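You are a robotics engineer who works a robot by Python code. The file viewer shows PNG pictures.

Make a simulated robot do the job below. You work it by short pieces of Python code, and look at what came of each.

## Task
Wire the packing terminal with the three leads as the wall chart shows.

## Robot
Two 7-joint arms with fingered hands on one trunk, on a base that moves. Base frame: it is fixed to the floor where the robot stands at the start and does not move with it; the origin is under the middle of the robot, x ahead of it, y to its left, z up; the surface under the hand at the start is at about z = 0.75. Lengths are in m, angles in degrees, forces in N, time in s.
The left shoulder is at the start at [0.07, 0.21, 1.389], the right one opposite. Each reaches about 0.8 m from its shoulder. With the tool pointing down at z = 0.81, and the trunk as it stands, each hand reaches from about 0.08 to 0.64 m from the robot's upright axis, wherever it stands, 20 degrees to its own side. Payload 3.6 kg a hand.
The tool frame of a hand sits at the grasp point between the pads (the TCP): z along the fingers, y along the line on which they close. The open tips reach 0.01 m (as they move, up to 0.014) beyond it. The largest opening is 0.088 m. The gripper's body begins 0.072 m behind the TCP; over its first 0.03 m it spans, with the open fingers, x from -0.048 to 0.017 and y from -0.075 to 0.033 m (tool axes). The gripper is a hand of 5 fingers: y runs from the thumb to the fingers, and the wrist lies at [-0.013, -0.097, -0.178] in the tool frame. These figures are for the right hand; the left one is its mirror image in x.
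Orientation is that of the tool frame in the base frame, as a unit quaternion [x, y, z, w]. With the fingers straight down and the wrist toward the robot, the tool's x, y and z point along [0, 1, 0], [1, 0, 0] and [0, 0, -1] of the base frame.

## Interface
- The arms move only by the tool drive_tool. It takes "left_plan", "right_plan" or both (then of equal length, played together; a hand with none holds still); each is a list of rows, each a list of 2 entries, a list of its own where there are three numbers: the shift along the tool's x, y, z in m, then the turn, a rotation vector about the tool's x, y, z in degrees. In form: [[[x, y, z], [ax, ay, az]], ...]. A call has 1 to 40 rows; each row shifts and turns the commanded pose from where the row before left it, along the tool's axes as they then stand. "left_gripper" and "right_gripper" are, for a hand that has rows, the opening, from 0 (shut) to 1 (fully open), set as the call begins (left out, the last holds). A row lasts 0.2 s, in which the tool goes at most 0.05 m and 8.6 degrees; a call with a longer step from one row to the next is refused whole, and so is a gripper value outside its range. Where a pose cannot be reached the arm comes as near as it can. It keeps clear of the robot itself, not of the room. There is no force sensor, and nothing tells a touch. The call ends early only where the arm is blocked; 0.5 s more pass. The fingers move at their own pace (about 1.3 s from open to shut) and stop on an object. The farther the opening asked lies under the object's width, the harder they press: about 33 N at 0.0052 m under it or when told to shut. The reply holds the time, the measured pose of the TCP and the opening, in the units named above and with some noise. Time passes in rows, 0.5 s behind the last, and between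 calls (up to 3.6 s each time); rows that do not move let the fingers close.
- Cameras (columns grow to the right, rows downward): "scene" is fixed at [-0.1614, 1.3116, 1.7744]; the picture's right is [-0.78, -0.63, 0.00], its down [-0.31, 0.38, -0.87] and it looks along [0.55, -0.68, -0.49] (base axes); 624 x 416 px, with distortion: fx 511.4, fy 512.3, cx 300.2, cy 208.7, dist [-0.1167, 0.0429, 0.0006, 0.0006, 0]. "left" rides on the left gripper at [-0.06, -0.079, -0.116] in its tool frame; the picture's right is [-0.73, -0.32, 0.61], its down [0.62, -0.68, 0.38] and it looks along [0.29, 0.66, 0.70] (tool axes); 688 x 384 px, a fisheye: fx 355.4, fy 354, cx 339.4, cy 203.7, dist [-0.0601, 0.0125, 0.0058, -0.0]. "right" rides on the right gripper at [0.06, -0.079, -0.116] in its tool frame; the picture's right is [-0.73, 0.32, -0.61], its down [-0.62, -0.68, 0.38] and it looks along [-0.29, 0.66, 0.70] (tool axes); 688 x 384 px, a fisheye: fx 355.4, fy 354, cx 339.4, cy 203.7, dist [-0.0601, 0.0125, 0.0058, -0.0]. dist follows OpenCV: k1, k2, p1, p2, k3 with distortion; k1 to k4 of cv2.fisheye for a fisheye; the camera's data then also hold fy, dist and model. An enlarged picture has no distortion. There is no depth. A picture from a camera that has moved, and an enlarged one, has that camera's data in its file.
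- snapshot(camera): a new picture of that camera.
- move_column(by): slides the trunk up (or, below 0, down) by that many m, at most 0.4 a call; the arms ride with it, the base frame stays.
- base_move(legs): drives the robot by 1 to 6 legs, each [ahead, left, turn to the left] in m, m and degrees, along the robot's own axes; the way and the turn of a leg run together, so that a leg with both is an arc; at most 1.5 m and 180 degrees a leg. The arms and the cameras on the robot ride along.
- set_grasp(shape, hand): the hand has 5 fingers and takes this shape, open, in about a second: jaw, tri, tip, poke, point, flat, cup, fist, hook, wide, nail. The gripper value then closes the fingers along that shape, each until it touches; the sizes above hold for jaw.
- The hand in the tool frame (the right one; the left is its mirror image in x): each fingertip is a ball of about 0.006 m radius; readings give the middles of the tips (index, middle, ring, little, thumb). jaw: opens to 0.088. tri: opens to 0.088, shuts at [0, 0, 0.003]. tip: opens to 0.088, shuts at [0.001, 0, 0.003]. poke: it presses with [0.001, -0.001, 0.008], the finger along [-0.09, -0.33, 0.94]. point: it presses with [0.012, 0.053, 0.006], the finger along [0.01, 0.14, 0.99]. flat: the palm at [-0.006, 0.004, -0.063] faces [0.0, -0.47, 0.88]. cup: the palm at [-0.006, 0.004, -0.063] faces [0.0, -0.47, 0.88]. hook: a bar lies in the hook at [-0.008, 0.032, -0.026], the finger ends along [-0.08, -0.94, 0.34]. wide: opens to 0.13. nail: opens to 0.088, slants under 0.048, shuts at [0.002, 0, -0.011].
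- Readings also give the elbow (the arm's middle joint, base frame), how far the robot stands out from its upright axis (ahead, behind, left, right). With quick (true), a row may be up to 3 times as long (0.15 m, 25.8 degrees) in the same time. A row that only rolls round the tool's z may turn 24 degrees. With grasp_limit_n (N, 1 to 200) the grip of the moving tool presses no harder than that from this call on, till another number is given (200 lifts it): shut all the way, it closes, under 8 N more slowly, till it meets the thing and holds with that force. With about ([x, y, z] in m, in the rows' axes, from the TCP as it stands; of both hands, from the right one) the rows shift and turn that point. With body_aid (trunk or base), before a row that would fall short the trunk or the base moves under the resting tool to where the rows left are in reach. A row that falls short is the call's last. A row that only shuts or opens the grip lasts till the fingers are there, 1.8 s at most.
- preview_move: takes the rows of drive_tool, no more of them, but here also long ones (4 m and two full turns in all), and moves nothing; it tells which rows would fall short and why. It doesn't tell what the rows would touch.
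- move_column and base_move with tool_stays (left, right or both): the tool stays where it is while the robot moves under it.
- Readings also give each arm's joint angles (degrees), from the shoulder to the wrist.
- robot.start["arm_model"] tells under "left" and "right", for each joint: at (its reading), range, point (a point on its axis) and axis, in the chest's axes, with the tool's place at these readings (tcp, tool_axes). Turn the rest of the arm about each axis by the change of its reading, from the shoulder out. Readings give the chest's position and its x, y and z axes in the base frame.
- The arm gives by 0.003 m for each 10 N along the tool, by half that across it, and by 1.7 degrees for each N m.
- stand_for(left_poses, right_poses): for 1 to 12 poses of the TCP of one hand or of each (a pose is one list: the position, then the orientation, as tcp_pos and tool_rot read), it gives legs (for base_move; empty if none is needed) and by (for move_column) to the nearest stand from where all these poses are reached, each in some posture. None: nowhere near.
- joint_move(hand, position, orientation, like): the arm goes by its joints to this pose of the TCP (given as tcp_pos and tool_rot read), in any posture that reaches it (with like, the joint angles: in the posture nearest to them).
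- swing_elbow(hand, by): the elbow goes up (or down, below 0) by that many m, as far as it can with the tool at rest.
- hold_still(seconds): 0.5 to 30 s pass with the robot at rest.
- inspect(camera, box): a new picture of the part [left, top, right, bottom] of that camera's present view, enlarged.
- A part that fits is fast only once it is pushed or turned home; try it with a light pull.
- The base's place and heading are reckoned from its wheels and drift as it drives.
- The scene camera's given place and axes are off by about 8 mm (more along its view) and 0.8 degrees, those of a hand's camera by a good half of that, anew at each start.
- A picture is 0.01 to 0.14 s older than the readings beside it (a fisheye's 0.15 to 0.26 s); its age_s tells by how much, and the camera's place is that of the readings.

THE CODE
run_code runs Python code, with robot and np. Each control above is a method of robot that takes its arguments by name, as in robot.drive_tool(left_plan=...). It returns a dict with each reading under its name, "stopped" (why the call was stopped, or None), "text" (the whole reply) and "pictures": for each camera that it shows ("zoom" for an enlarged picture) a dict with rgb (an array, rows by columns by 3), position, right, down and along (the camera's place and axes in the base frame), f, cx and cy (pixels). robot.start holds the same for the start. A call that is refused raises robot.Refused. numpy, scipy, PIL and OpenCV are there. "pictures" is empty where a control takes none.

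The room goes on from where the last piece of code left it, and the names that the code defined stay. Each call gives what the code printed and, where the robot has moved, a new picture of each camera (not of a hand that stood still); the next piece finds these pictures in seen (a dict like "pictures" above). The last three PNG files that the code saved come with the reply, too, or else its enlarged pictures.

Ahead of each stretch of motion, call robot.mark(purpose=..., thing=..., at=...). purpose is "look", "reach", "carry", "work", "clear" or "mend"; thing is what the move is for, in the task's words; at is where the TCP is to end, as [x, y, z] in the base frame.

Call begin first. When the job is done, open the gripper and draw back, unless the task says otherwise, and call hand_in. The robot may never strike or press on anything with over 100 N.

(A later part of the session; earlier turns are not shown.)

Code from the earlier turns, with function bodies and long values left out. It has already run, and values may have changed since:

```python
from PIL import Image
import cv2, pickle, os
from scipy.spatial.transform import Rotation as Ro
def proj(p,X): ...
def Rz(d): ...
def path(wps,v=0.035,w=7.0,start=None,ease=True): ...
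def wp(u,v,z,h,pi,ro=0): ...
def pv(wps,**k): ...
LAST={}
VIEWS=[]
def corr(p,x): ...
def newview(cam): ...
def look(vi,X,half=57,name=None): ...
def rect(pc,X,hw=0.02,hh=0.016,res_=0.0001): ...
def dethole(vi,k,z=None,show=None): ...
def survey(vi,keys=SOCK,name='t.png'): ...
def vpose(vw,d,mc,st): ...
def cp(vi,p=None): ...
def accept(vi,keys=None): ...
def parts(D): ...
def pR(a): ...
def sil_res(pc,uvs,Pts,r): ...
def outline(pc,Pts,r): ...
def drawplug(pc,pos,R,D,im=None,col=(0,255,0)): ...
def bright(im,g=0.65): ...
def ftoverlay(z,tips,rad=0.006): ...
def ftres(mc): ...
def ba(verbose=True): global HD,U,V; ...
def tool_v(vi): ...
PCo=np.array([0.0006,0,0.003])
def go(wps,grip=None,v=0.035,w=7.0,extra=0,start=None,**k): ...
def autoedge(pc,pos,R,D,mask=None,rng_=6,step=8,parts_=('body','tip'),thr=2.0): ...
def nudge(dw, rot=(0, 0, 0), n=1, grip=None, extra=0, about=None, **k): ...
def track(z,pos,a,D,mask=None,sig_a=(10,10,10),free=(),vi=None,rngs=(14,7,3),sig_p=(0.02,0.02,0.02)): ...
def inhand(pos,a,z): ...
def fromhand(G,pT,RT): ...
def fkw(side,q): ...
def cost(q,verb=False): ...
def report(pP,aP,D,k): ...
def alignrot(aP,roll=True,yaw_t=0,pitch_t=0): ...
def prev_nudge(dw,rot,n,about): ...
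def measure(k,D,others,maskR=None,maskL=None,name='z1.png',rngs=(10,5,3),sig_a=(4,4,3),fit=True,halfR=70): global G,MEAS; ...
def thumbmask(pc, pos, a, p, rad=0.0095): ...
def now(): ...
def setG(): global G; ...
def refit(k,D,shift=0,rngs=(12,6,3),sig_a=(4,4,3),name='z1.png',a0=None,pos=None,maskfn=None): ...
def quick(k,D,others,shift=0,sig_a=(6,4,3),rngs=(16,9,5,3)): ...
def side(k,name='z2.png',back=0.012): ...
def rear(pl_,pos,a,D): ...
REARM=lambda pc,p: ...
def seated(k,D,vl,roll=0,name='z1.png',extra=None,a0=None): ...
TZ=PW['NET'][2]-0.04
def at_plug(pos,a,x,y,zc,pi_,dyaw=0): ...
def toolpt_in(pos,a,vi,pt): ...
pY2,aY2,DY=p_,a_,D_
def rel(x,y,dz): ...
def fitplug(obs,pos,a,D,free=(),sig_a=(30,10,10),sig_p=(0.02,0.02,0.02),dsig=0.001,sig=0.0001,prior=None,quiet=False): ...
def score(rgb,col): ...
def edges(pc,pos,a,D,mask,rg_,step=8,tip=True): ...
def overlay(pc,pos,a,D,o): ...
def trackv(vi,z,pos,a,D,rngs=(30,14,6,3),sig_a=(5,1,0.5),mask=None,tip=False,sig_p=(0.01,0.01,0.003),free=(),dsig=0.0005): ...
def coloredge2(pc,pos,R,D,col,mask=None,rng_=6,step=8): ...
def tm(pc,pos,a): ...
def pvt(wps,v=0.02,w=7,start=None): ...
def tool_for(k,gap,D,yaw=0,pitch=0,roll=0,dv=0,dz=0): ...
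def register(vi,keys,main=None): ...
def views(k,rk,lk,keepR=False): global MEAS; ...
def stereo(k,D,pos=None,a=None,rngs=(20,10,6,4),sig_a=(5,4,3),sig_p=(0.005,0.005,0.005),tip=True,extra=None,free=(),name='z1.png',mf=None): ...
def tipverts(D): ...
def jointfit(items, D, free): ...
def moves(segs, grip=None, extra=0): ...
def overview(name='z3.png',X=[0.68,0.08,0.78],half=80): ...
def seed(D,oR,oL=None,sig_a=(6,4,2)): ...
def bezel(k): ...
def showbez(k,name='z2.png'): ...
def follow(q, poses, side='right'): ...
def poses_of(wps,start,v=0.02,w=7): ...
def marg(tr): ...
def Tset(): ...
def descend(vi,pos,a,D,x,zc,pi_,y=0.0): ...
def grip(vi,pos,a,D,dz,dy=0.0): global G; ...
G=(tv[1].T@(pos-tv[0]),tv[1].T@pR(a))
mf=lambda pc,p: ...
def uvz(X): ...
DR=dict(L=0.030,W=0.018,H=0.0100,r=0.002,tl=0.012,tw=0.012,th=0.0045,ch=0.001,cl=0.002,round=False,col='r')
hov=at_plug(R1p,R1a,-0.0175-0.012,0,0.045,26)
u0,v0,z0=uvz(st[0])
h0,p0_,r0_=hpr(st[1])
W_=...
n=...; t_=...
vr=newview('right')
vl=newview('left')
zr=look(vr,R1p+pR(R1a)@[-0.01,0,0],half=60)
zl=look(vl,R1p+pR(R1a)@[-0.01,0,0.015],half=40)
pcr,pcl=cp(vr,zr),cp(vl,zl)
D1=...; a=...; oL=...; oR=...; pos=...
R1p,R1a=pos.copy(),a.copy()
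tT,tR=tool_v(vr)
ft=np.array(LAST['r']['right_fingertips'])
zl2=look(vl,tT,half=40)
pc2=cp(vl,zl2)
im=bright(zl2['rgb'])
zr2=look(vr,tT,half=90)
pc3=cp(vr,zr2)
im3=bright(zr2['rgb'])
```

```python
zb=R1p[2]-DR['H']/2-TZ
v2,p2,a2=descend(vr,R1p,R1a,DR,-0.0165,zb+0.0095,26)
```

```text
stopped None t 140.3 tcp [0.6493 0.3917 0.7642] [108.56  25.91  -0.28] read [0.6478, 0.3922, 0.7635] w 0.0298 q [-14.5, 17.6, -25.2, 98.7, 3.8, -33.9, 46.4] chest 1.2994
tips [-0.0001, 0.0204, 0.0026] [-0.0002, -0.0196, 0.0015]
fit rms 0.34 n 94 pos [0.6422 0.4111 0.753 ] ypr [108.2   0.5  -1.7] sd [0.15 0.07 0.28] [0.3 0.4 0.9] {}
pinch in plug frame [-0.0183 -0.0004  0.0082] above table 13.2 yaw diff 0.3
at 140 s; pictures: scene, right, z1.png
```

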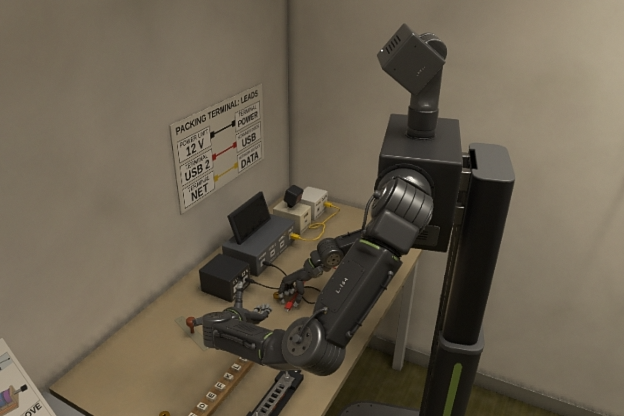

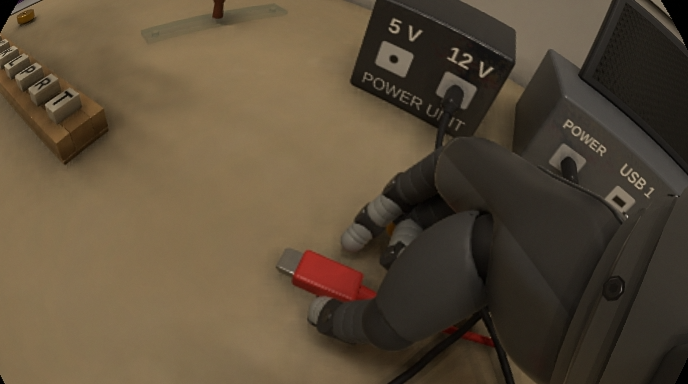

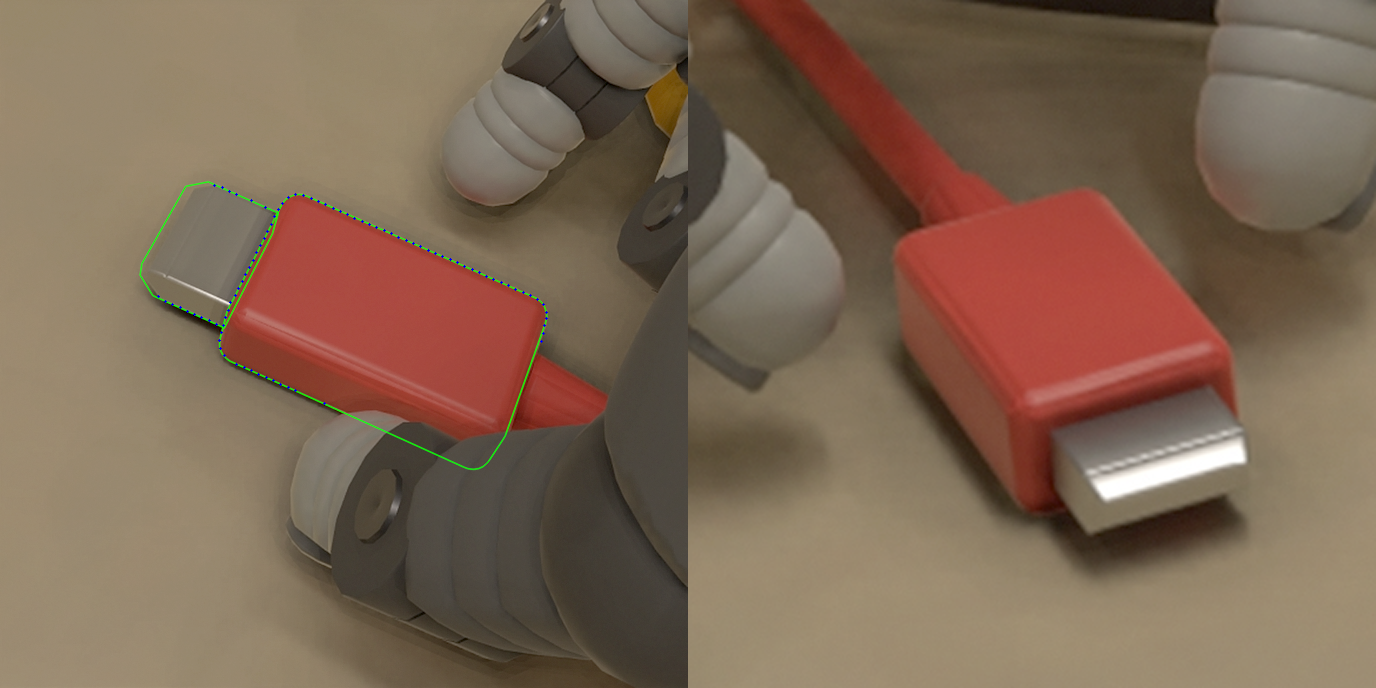

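```python
vr2=newview('right'); VIEWS[vr2]['s']=2
survey(vr2,['5V','USB1'],name='t3.png'); register(vr2,['5V','USB1'],'5V')
vl2=newview('left'); survey(vl2,['5V','USB1','USB2','DOCK','PHONE'],name='t3.png'); register(vl2,['5V','USB1','USB2','DOCK','PHONE'],'5V')
if os.path.exists('t3.png'): os.remove('t3.png')
zr=look(vr2,R1p+pR(R1a)@[-0.01,0,0],half=60); zl=look(vl2,R1p+pR(R1a)@[-0.012,0,0.004],half=30)
pcr2,pcl2=cp(vr2,zr),cp(vl2,zl)
pos,a=R1p.copy(),R1a.copy()
for rg_ in (20,10,6,4):
    oR2=edges(pcr2,pos,a,DR,tm(pcr2,pos,a),rg_,tip=True); oL2=edges(pcl2,pos,a,DR,None,max(3,rg_//2),step=4,tip=False)
    pos,a,D1=fitplug([(pcr2,oR2),(pcl2,oL2)],pos,a,DR,sig_a=(5,1,1),sig_p=(0.01,0.01,0.003),prior=(R1p,R1a),sig=0.0001 if rg_<10 else 0.0005,free=('W','H','L','tl','r') if rg_==4 else (),quiet=rg_>4)
print('bottom',pos[2]-D1['H']/2,TZ,'pinch',toolpt_in(pos,a,vr2,PCo))
imL=overlay(pcl2,pos,a,D1,oL2); imR=overlay(pcr2,pos,a,D1,oR2)
tT,tR=tool_v(vr2)
for pc,I in ((pcl2,imL),(pcr2,imR)):
  for i in (0,4):
    X=tT+tR@ft[i]; q=proj(pc,X); rad=0.006*pc['f']/((X-pc['position'])@pc['along'])
    cv2.circle(I,(int(round(q[0])),int(round(q[1]))),int(round(rad)),(0,255,0),1); Y=X.copy(); Y[2]=pos[2]-D1['H']/2; q2=proj(pc,Y); cv2.line(I,tuple(int(round(x)) for x in q),tuple(int(round(x)) for x in q2),(255,0,0),1)
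    print(i,X)
Image.fromarray(np.hstack([imR,imL[::-1,::-1]])).save('z1.png')
zz=look(vl2,[0.68,0.37,0.765],half=50); zs=robot.inspect(camera='scene',box=[265,280,313,312])['pictures']['zoom']
Image.fromarray(bright(zz['rgb'])[::-1,::-1]).save('z2.png'); Image.fromarray(bright(zs['rgb'])).save('z3.png')
```

```text
106 ['5V', 'USB1']
reg right ['5V', 'USB1'] [ 0.26  0.37 -1.21] [-0.07  0.21 -0.06] rms 0.42
107 ['5V', 'USB1', 'USB2', 'DOCK', 'PHONE']
reg left ['5V', 'USB1', 'USB2', 'DOCK', 'PHONE'] [ 0.33 -0.28 -0.7 ] [-0.05  0.06  0.03] rms 0.41
fit rms 0.56 n 199 pos [0.6411 0.4097 0.7563] ypr [108.5  -0.2  -0.7] sd [0.03 0.03 0.05] [0.1 0.2 0.5] {'W': 17.08, 'H': 9.75, 'L': 29.63, 'tl': 9.99, 'r': 2.22}
bottom 0.7514322729834254 0.7501559829671047 pinch [-0.0182 -0.0014  0.0063]
0 [0.6678 0.3986 0.7628]
4 [0.63   0.3854 0.7635]
0 [0.6678 0.3986 0.7628]
4 [0.63   0.3854 0.7635]
at 140 s; pictures: z1.png, z2.png, z3.png
```

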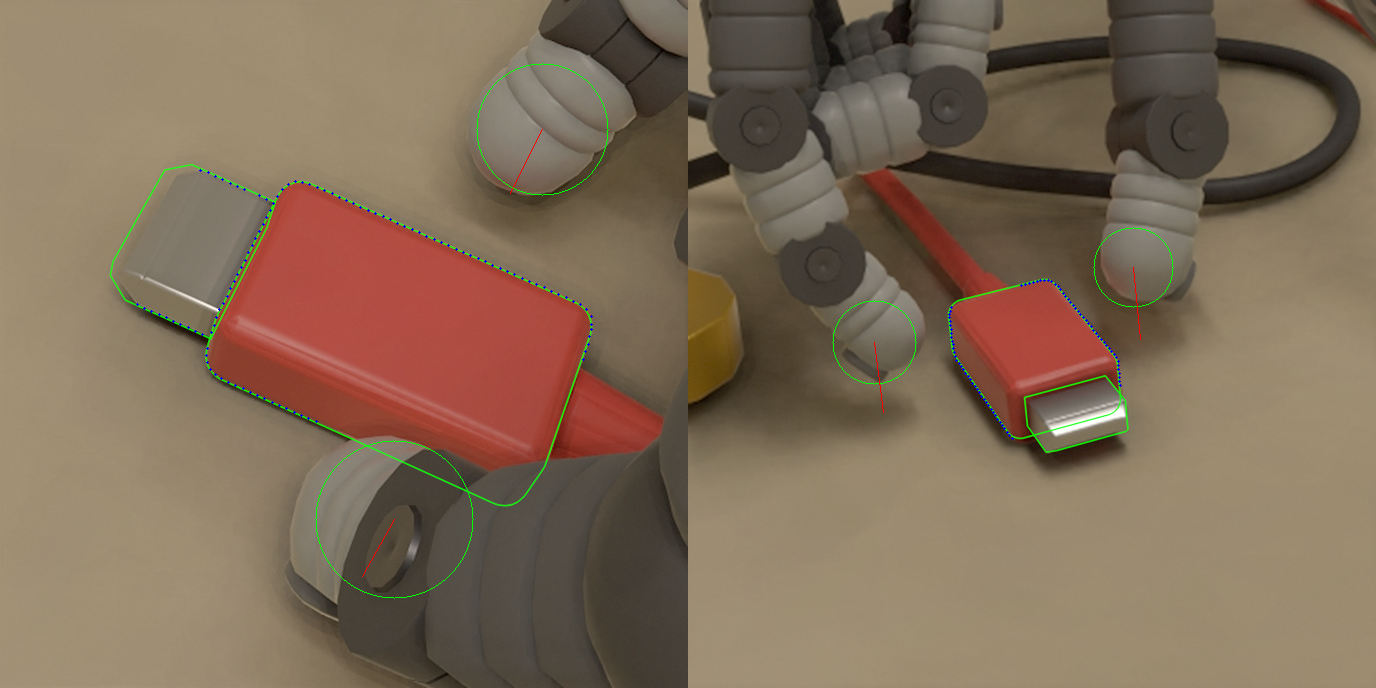

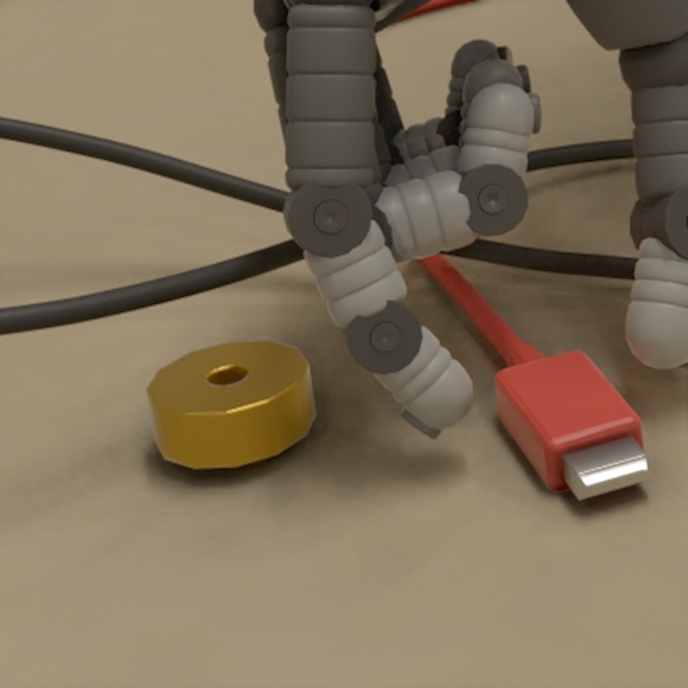

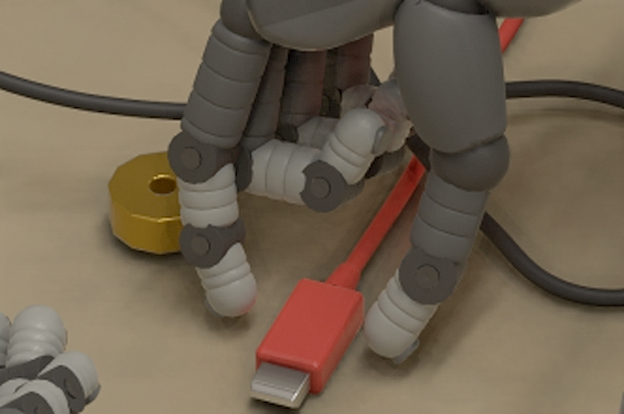

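```python
r=moves([(Rz(R1a[0])@[0.0015,0.0007,0]+np.array([0,0,-0.004]),1)],extra=1)
def lowcheck(P_,A_,vref):
    v_=newview('right'); VIEWS[v_]['s']=2; VIEWS[v_]['d']=VIEWS[vref]['d'].copy()
    z=look(v_,P_+pR(A_)@[-0.01,0,0],half=60)
    p_,a_,im,_=trackv(v_,z,P_,A_,DR,rngs=(30,14,6,4),sig_a=(3,1.5,1),mask=tm(cp(v_,z),P_,A_),tip=True,sig_p=(0.005,0.005,0.005))
    t_=toolpt_in(p_,a_,v_,PCo); print('pinch',t_,'above table %.1f'%((t_[2]+DR['H']/2)*1e3))
    vl_=newview('left'); VIEWS[vl_]['d']=VIEWS[vl2]['d'].copy(); zl=look(vl_,P_+pR(A_)@[-0.016,0,0],half=25)
    Image.fromarray(np.hstack([im,bright(zl['rgb'])[::-1,::-1]])).save('z1.png'); return v_,p_,a_
v3,p3,a3=lowcheck(R1p,R1a,vr2)
```

```text
stopped None t 140.9 moved uvz [-2.3  0.8 -2.1] [108.58  25.88  -0.31] w 0.0302 q [-14.3, 17.3, -25.3, 97.9, 3.6, -33.5, 46.4]
tips [-0.0001, 0.0204, 0.0026] [0.0001, -0.0215, 0.0021]
fit rms 0.38 n 136 pos [0.6405 0.409  0.757 ] ypr [108.2   0.9  -1.1] sd [0.12 0.05 0.22] [0.2 0.3 0.8] {}
pinch [-0.0165 -0.0001  0.0036] above table 8.5
at 141 s; pictures: scene, z1.png
```

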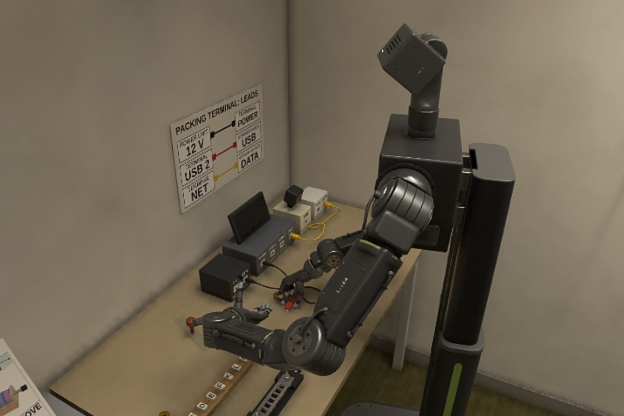

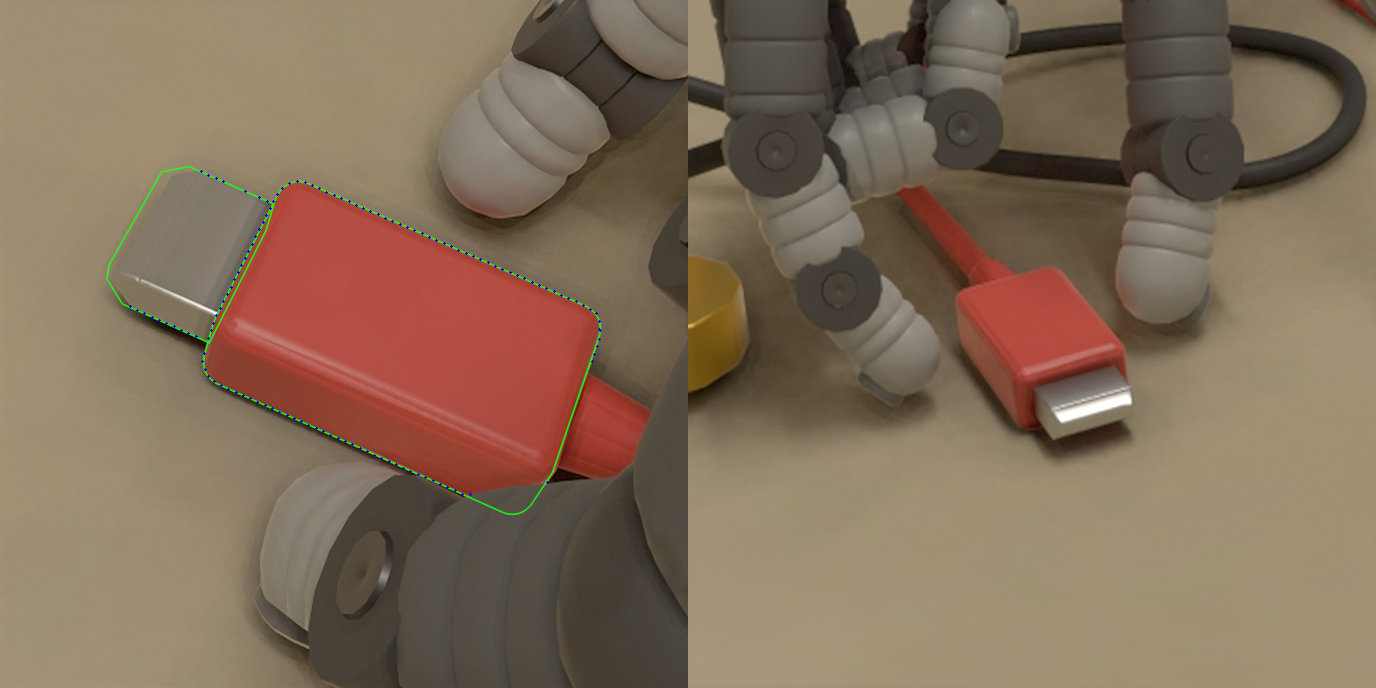

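```python
r=grip(v3,p3,a3,DR,0.0007)
vl_=newview('left'); VIEWS[vl_]['d']=VIEWS[vl2]['d'].copy(); zl=look(vl_,R1p+pR(R1a)@[-0.016,0,0],half=25)
Image.fromarray(bright(zl['rgb'])[::-1,::-1]).save('z2.png'); print(G[0], Ro.from_matrix(G[1]).as_euler('ZYX',degrees=True))
```

```text
stopped None t 143.8 moved uvz [-0.4  1.  -0.9] [108.66  25.77  -0.27] w 0.0119 q [-14.3, 17.2, -25.3, 97.9, 3.5, -33.4, 46.4]
tips [0.0007, 0.0109, 0.0027] [0.0013, -0.0121, 0.0017]
fit rms 0.62 n 85 pos [0.6395 0.4094 0.757 ] ypr [108.9   0.9  -0. ] sd [0.21 0.08 0.38] [0.3 0.5 1.4] {}
pinch in plug frame [-0.0162 -0.0004  0.0025]
[ 0.0141 -0.0005  0.0123] [  -0.3733  -26.4255 -179.5519]
at 144 s; pictures: scene, right, z1.png, z2.png
```

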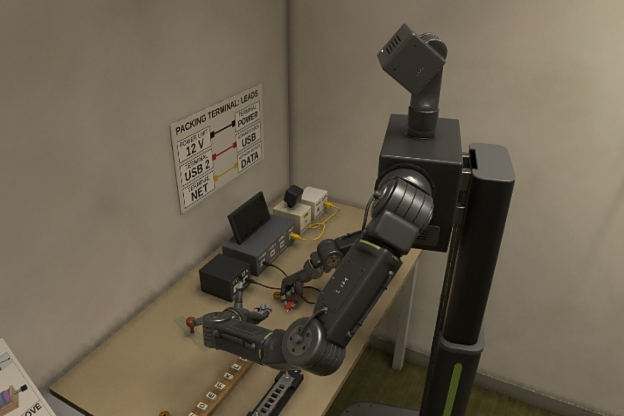

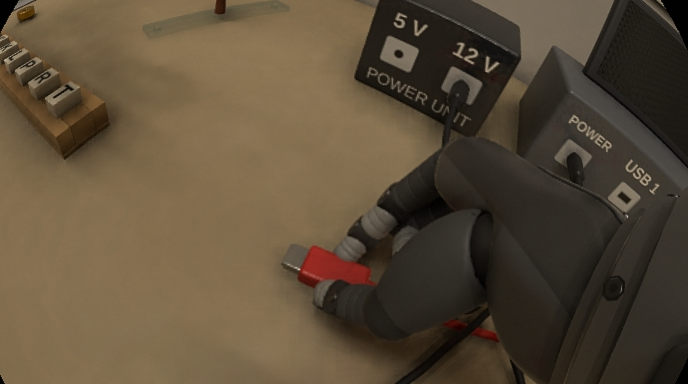

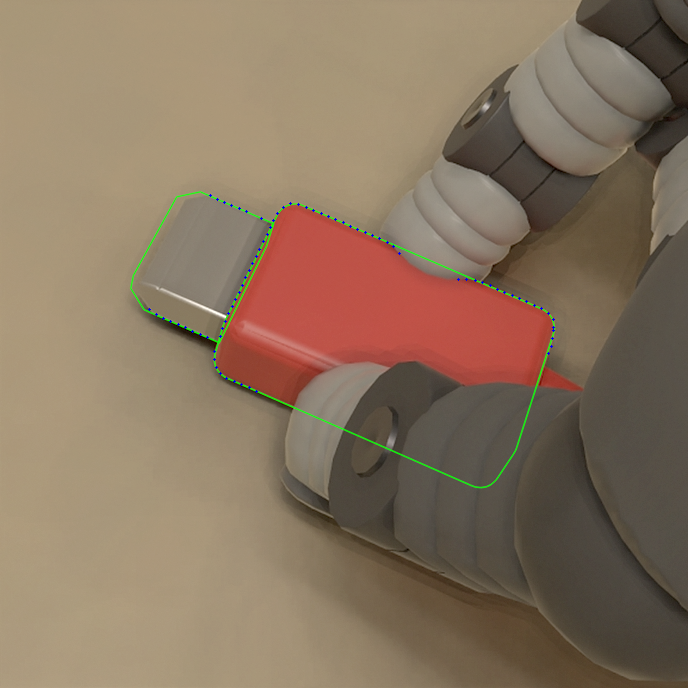

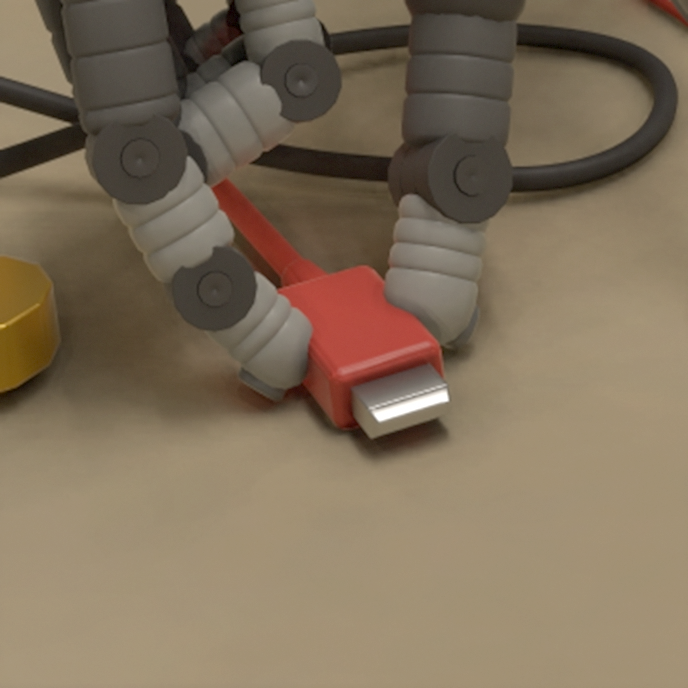

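```python
st=now(); q0=LAST['r']['right_joint angles']; u0,v0,z0=uvz(st[0]); print(u0,v0,z0)
W1=[wp(u0-0.004,v0+0.002,z0+0.016,108,26), wp(0.65,0.275,z0+0.026,100,26), wp(0.585,0.265,z0+0.032,86,26), wp(0.56,0.235,z0+0.055,74,26)]
endw=tool_for('DOCK',0.025,DR); print(endw,uvz(endw[:3]))
W2=[wp(0.60,0.16,z0+0.10,60,26), wp(0.70,0.02,z0+0.10,35,26), wp(0.77,-0.12,z0+0.075,17,26), wp(0.80,-0.155,0.81,12,26), endw]
tr=follow(q0,poses_of(W1+W2,st,0.022,7)); m=marg(tr); print(len(tr),m)
print(np.array([q for q,e in tr])[::3].round(0))
print(pvt(W1,0.022,7)); print(pvt(W1+W2,0.03,7))
```

```text
0.7103 0.2601 0.7612
[np.float64(0.836871870888571), np.float64(0.003679193217066554), np.float64(0.7951873985388859), np.float64(10.857072311976083), np.float64(26.42766488579397), np.float64(-0.2820141876284806)] [ 0.8217 -0.1588  0.7952]
33 (array([  5.3665,   0.    , 110.3449,  12.1033, 115.2468,  21.5535,  83.3091]), np.float64(8.416454759001052e-16), np.float64(7.3673323831541175))
[[-16.  17. -25. 101.   3. -36.  47.]
 [-29.   5. -21. 109. -15. -37.  52.]
 [-47. -12. -16. 113. -37. -27.  60.]
 [-60. -23. -12. 122. -49. -22.  71.]
 [-59. -21.  -9. 131. -42. -32.  70.]
 [-51. -21.  -1. 132. -36. -39.  71.]
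 [-41. -20.   8. 131. -32. -47.  73.]
 [-32. -17.  17. 127. -29. -54.  74.]
 [-23. -12.  26. 121. -26. -58.  77.]
 [-16.  -7.  32. 112. -24. -59.  80.]
 [ -7.  -1.  37.  97. -27. -57.  85.]]
(10, 'every row is in reach')
(25, 'every row is in reach')
at 144 s; pictures: scene
```

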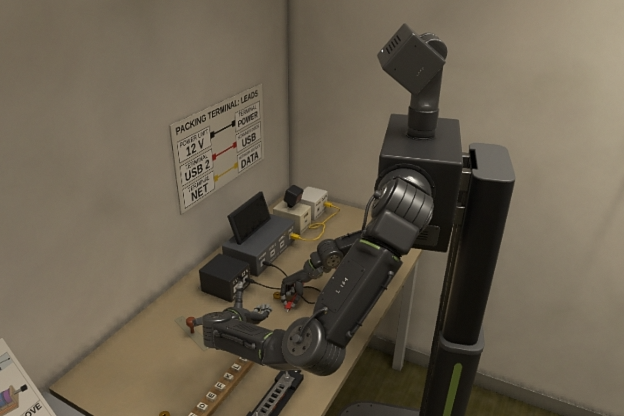

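```python
for hs,ue,ro_ in (((104,98,92),0.56,0),((104,100,98),0.56,0),((104,98,92),0.57,8),((104,98,92),0.57,-8),((108,108,105),0.56,0)):
    W1=[wp(u0-0.004,v0+0.002,z0+0.016,108,26), wp(0.65,0.27,z0+0.026,hs[0],26,ro_/3), wp(ue+0.025,0.255,z0+0.032,hs[1],26,ro_*2/3), wp(ue,0.215,z0+0.055,hs[2],26,ro_)]
    W2=[wp(0.60,0.15,z0+0.10,hs[2]-15,26,ro_), wp(0.70,0.02,z0+0.10,45,26,ro_/2), wp(0.77,-0.12,z0+0.075,20,26), wp(0.80,-0.155,0.81,12,26), endw]
    tr=follow(q0,poses_of(W1+W2,st,0.022,7)); m=marg(tr); print(hs,ue,ro_,len(tr),m[0].round(0),round(m[2],1),tr[9][0].round(0),tr[-1][0].round(0))
```

```text
(104, 98, 92) 0.56 0 33 [  9.  15. 112.  10. 134.  22.  81.] 6.2 [-55.   1. -15. 124. -25. -28.  57.] [ -3.   2.  35.  88. -30. -55.  91.]
(104, 100, 98) 0.56 0 33 [ 11.  16. 113.  10. 134.  22.  81.] 6.2 [-52.   9. -17. 125. -20. -29.  55.] [ -3.   3.  34.  88. -30. -55.  91.]
(104, 98, 92) 0.57 8 32 [ 14.  21. 116.   8. 135.  20.  78.] 6.3 [-50.   8. -15. 129. -15. -42.  59.] [ -4.   5.  31.  88. -29. -56.  94.]
(104, 98, 92) 0.57 -8 32 [  7.   9. 108.  13. 132.  23.  85.] 6.3 [-57.  -6. -11. 123. -32. -16.  56.] [ -0.  -1.  39.  88. -32. -53.  87.]
(108, 108, 105) 0.56 0 33 [ 12.  16. 113.  10. 134.  22.  81.] 6.2 [-50.  16. -18. 125. -14. -30.  52.] [ -3.   3.  34.  88. -30. -55.  91.]
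at 144 s; pictures: none, as the robot has not moved
```

```python
W1=[wp(u0-0.004,v0+0.002,z0+0.016,108,26), wp(0.65,0.27,z0+0.024,104,26,1), wp(0.585,0.255,z0+0.03,97,26,3), wp(0.56,0.215,z0+0.055,90,26,4)]
n,t_=pvt(W1,0.022,7); print(n,t_)
if 'every' in t_:
    robot.mark(purpose='carry',thing='first red plug, round the black loop to SCANNER DOCK USB',at=[float(a) for a in endw[:3]])
    r=go(W1,v=0.022,w=7)
    z=robot.inspect(camera='scene',box=[230,220,380,335])['pictures']['zoom']; Image.fromarray(bright(z['rgb'])).resize((1100,int(1100*z['rgb'].shape[0]/z['rgb'].shape[1]))).save('z1.png')
    p=robot.snapshot(camera='left')['pictures']['left']; Image.fromarray(bright(p['rgb'])[::-1,::-1]).resize((1376,768)).save('z2.png')
```

```text
10 every row is in reach
stopped None t 146.4 tcp [0.5081 0.3184 0.8159] [90.16 26.23  4.24] read [0.5075, 0.3188, 0.8152] w 0.0114 q [-48.2, 12.3, -22.1, 123.8, -28.9, -37.7, 73.1] chest 1.3003
tips [0.0, 0.0111, 0.0031] [0.0004, -0.0115, 0.0016]
at 148 s; pictures: scene, right, z1.png, z2.png
```

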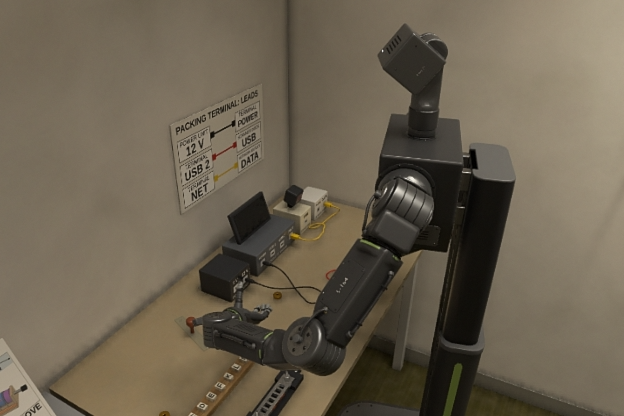

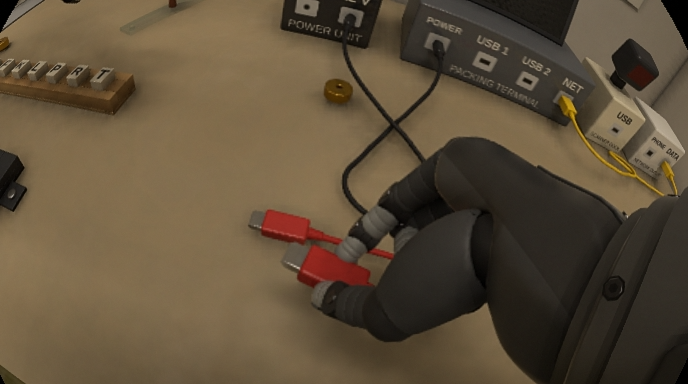

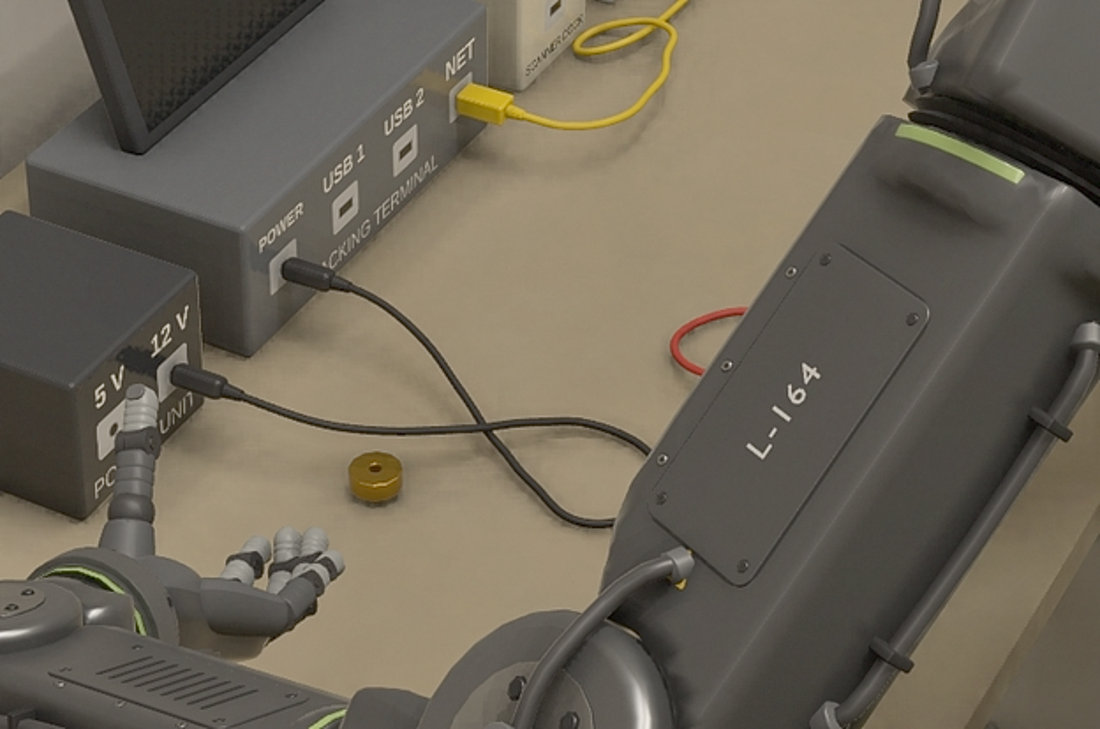

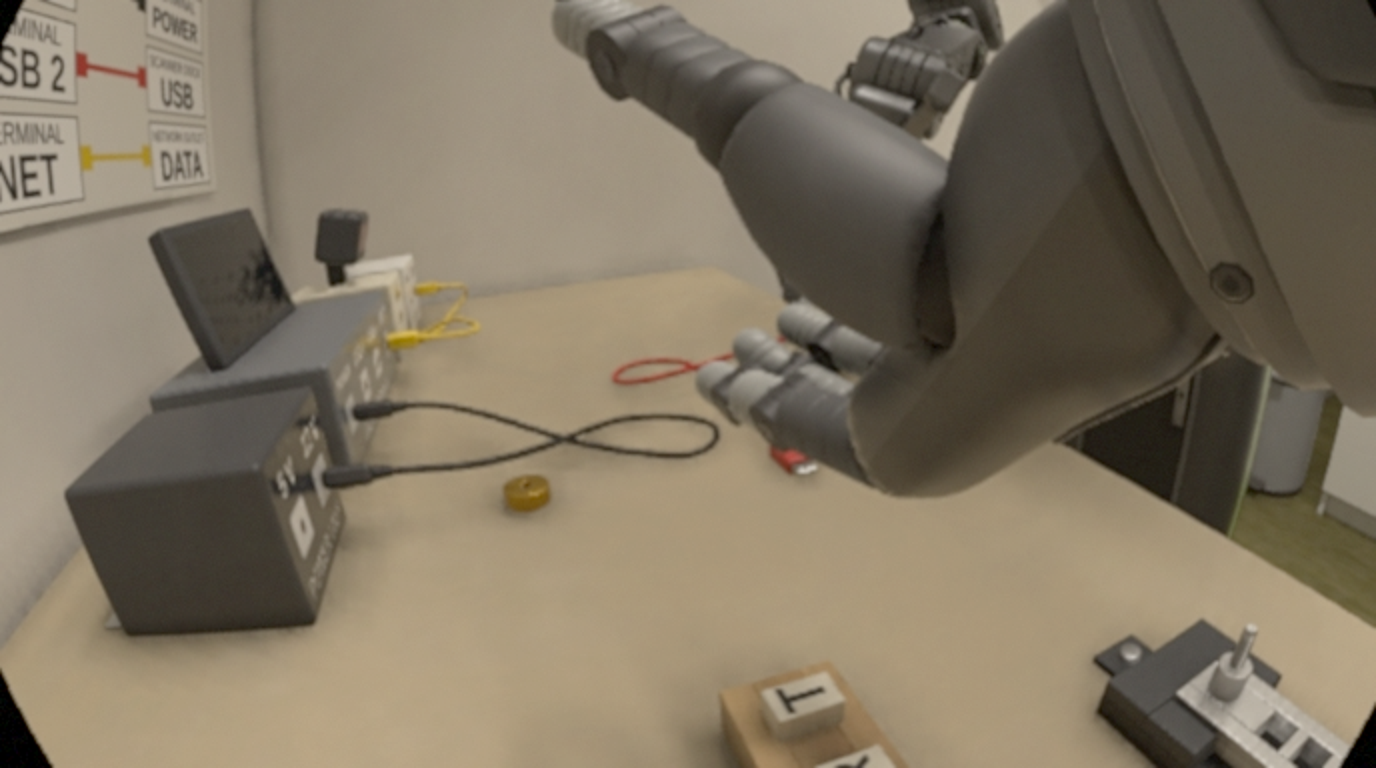

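```python
st=now(); q0=LAST['r']['right_joint angles']
W2=[wp(0.615,0.195,z0+0.09,82,26,3), wp(0.70,0.125,z0+0.10,62,26,2), wp(0.75,0.0,z0+0.095,38,26,1), wp(0.772,-0.11,z0+0.08,18,26), wp(0.795,-0.154,0.812,12,26), endw]
tr=follow(q0,poses_of(W2,st,0.025,7)); m=marg(tr); print(len(tr),m[0].round(0),round(m[2],1),tr[-1][0].round(0))
n,t_=pvt(W2,0.025,7); print(n,t_)
if 'every' in t_ and m[0].min()>5:
    r=go(W2,v=0.025,w=7,extra=1)
    z=robot.inspect(camera='scene',box=[230,195,380,320])['pictures']['zoom']; Image.fromarray(bright(z['rgb'])).resize((1100,int(1100*z['rgb'].shape[0]/z['rgb'].shape[1]))).save('z2.png')
    views('DOCK',['DOCK','PHONE'],['5V','USB1','USB2','DOCK','PHONE'])
    pP,aP,tip,d=stereo('DOCK',DR,rngs=(30,20,10,6,4),sig_a=(8,6,3))
    p=robot.snapshot(camera='left')['pictures']['left']; Image.fromarray(bright(p['rgb'])[::-1,::-1]).resize((1376,768)).save('z3.png')
```

```text
22 [ 18.  27. 121.  14. 135.  16.  72.] 7.0 [ -7.  10.  26.  88. -26. -59. 100.]
22 every row is in reach
stopped None t 152.9 tcp [0.8384 0.0026 0.7949] [11.   26.47 -0.56] read [0.8378, 0.0031, 0.7952] w 0.0128 q [-8.8, 15.8, 19.0, 87.1, -23.4, -61.6, 107.4] chest 1.2984
tips [0.0012, 0.0081, 0.0017] [-0.0027, -0.0139, 0.002]
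112 ['DOCK', 'PHONE']
reg right ['DOCK', 'PHONE'] [-0.72 -0.54  0.23] [ 0.06 -0.12 -0.06] rms 0.29
113 ['5V', 'USB1', 'USB2', 'DOCK', 'PHONE']
reg left ['5V', 'USB1', 'USB2', 'DOCK', 'PHONE'] [ 0.39 -0.41 -0.68] [-0.06  0.05  0.03] rms 0.46
fit rms 0.78 n 120 pos [0.8603 0.0031 0.7947] ypr [-8.6 -9.8 10.1] sd [0.04 0.07 0.09] [0.2 0.4 0.5] {}
gap body-face 30.19 mm
to go (mm): u 20.92 v 8.77 z -5.93  yaw err -19.8 pitch -9.8 roll 10.1
at 154 s; pictures: scene, right, z2.png, z1.png, z3.png
```

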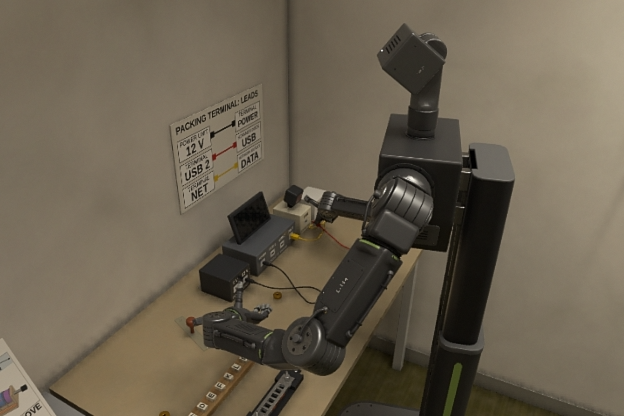

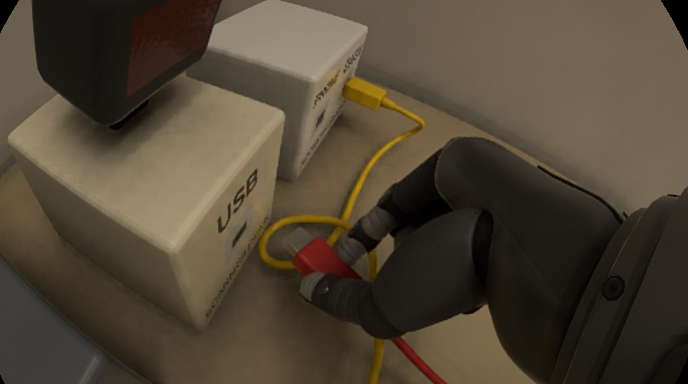

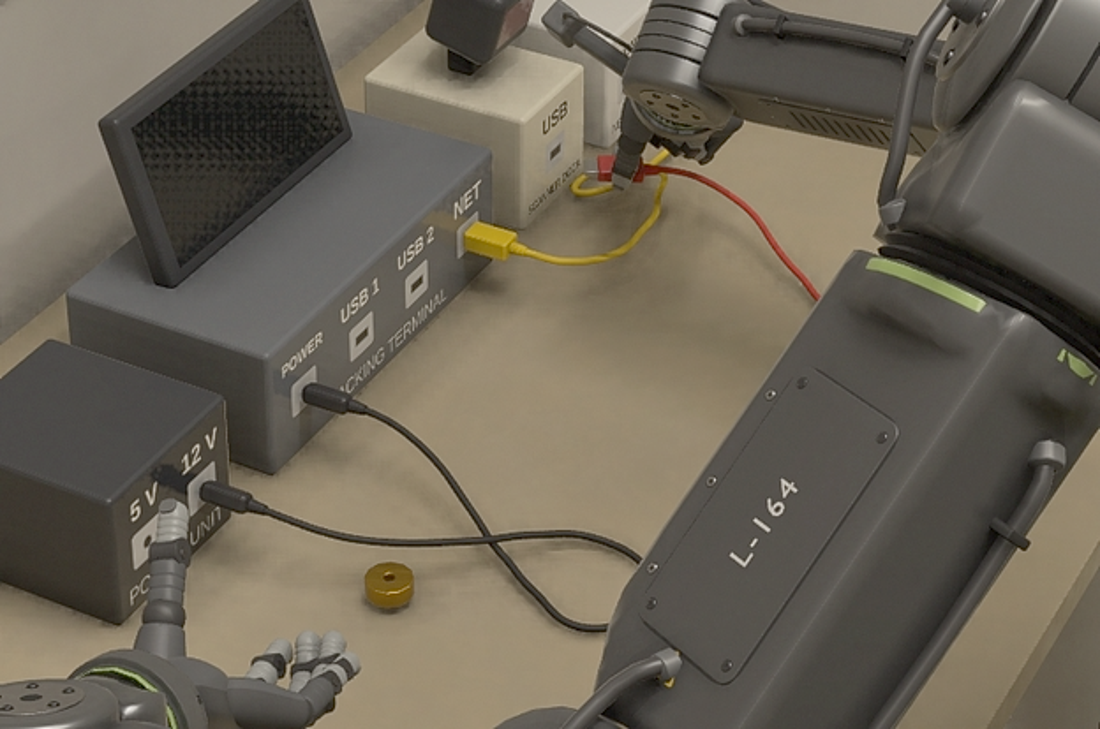

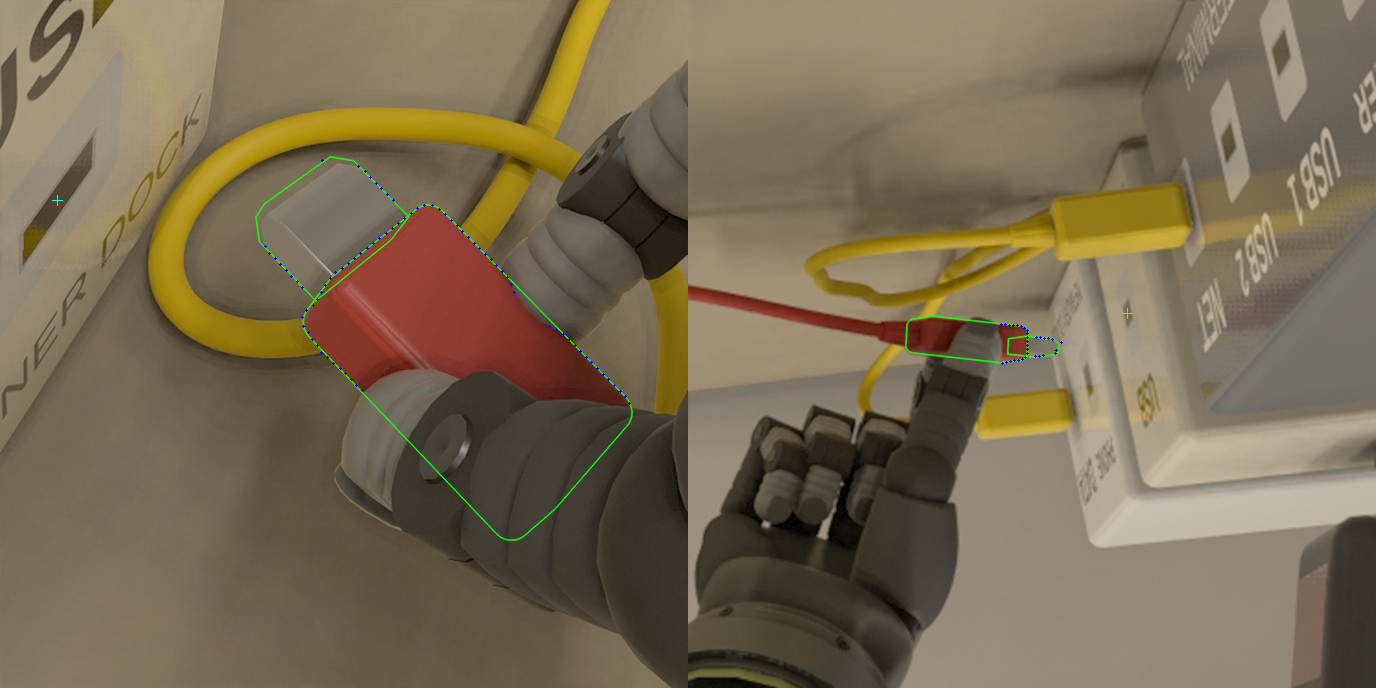

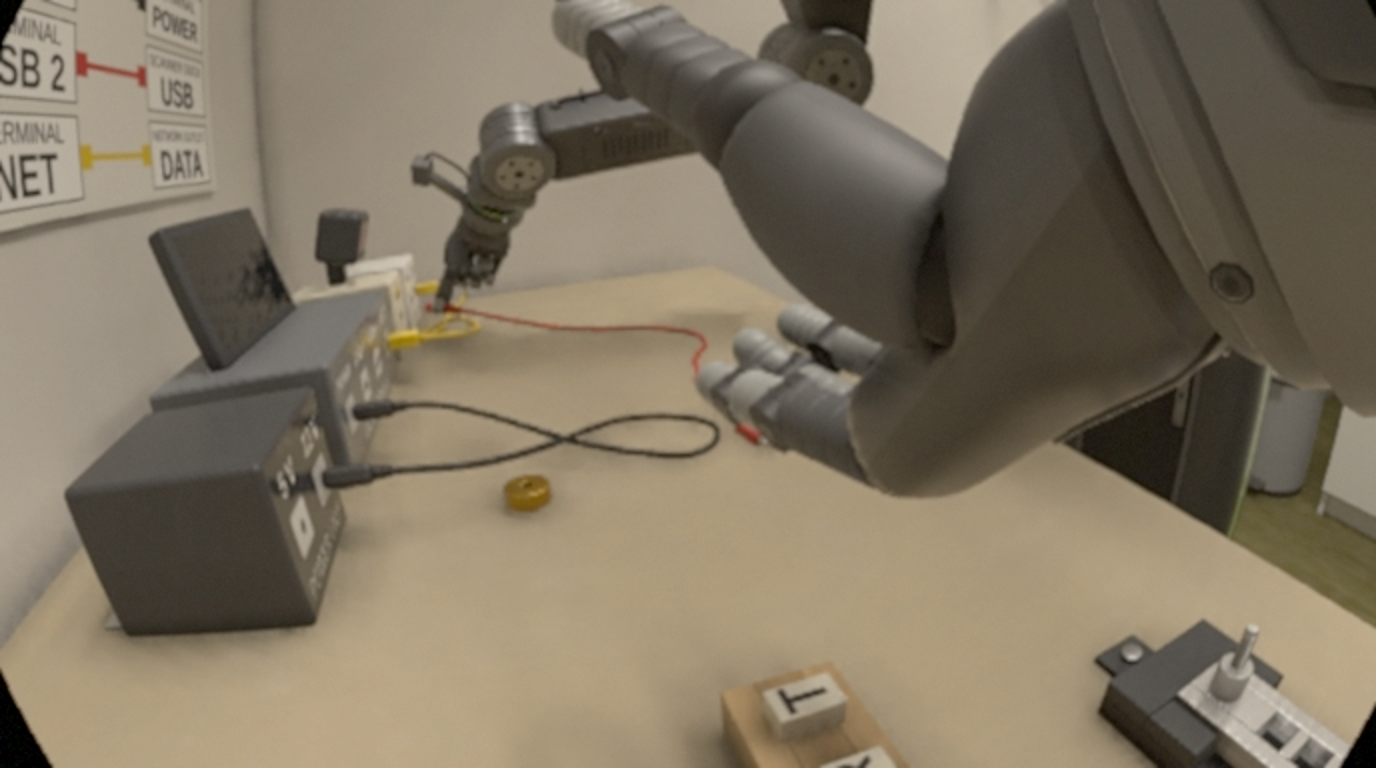

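```python
pv=robot.preview_move(right_plan=[[[0,0,0],[0,0,0]]]); print(pv.keys()); print(pv['text'][:1500])
p_prev,a_prev=pP.copy(),aP.copy()
views('DOCK',['DOCK','PHONE'],['5V','USB1','USB2','DOCK','PHONE'])
pP,aP,tip,d=stereo('DOCK',DR,pos=p_prev,a=a_prev,rngs=(30,20,10,6,4),sig_a=(8,6,6))
side('DOCK',back=0.04)
```

```text
dict_keys(['stopped', 'text', 'every row is in reach', 'right fingertips at the last pose, as now bent (base frame)', 'pictures'])
every row is in reach
right fingertips at the last pose, as now bent (base frame): [[0.841, -0.005, 0.793], [0.809, 0.0, 0.836], [0.794, -0.001, 0.835], [0.783, -0.001, 0.834], [0.842, 0.018, 0.796]]
114 ['DOCK', 'PHONE']
reg right ['DOCK', 'PHONE'] [-0.73 -0.5   0.14] [ 0.05 -0.11 -0.04] rms 0.27
115 ['5V', 'USB1', 'USB2', 'DOCK', 'PHONE']
reg left ['5V', 'USB1', 'USB2', 'DOCK', 'PHONE'] [ 0.39 -0.41 -0.68] [-0.06  0.05  0.03] rms 0.47
fit rms 0.66 n 120 pos [0.8603 0.0032 0.7947] ypr [-8.6 -9.8 10.4] sd [0.04 0.07 0.09] [0.2 0.4 0.5] {}
gap body-face 30.21 mm
to go (mm): u 20.94 v 8.72 z -5.93  yaw err -19.8 pitch -9.8 roll 10.4
at 154 s; pictures: scene, z1.png, z2.png
```

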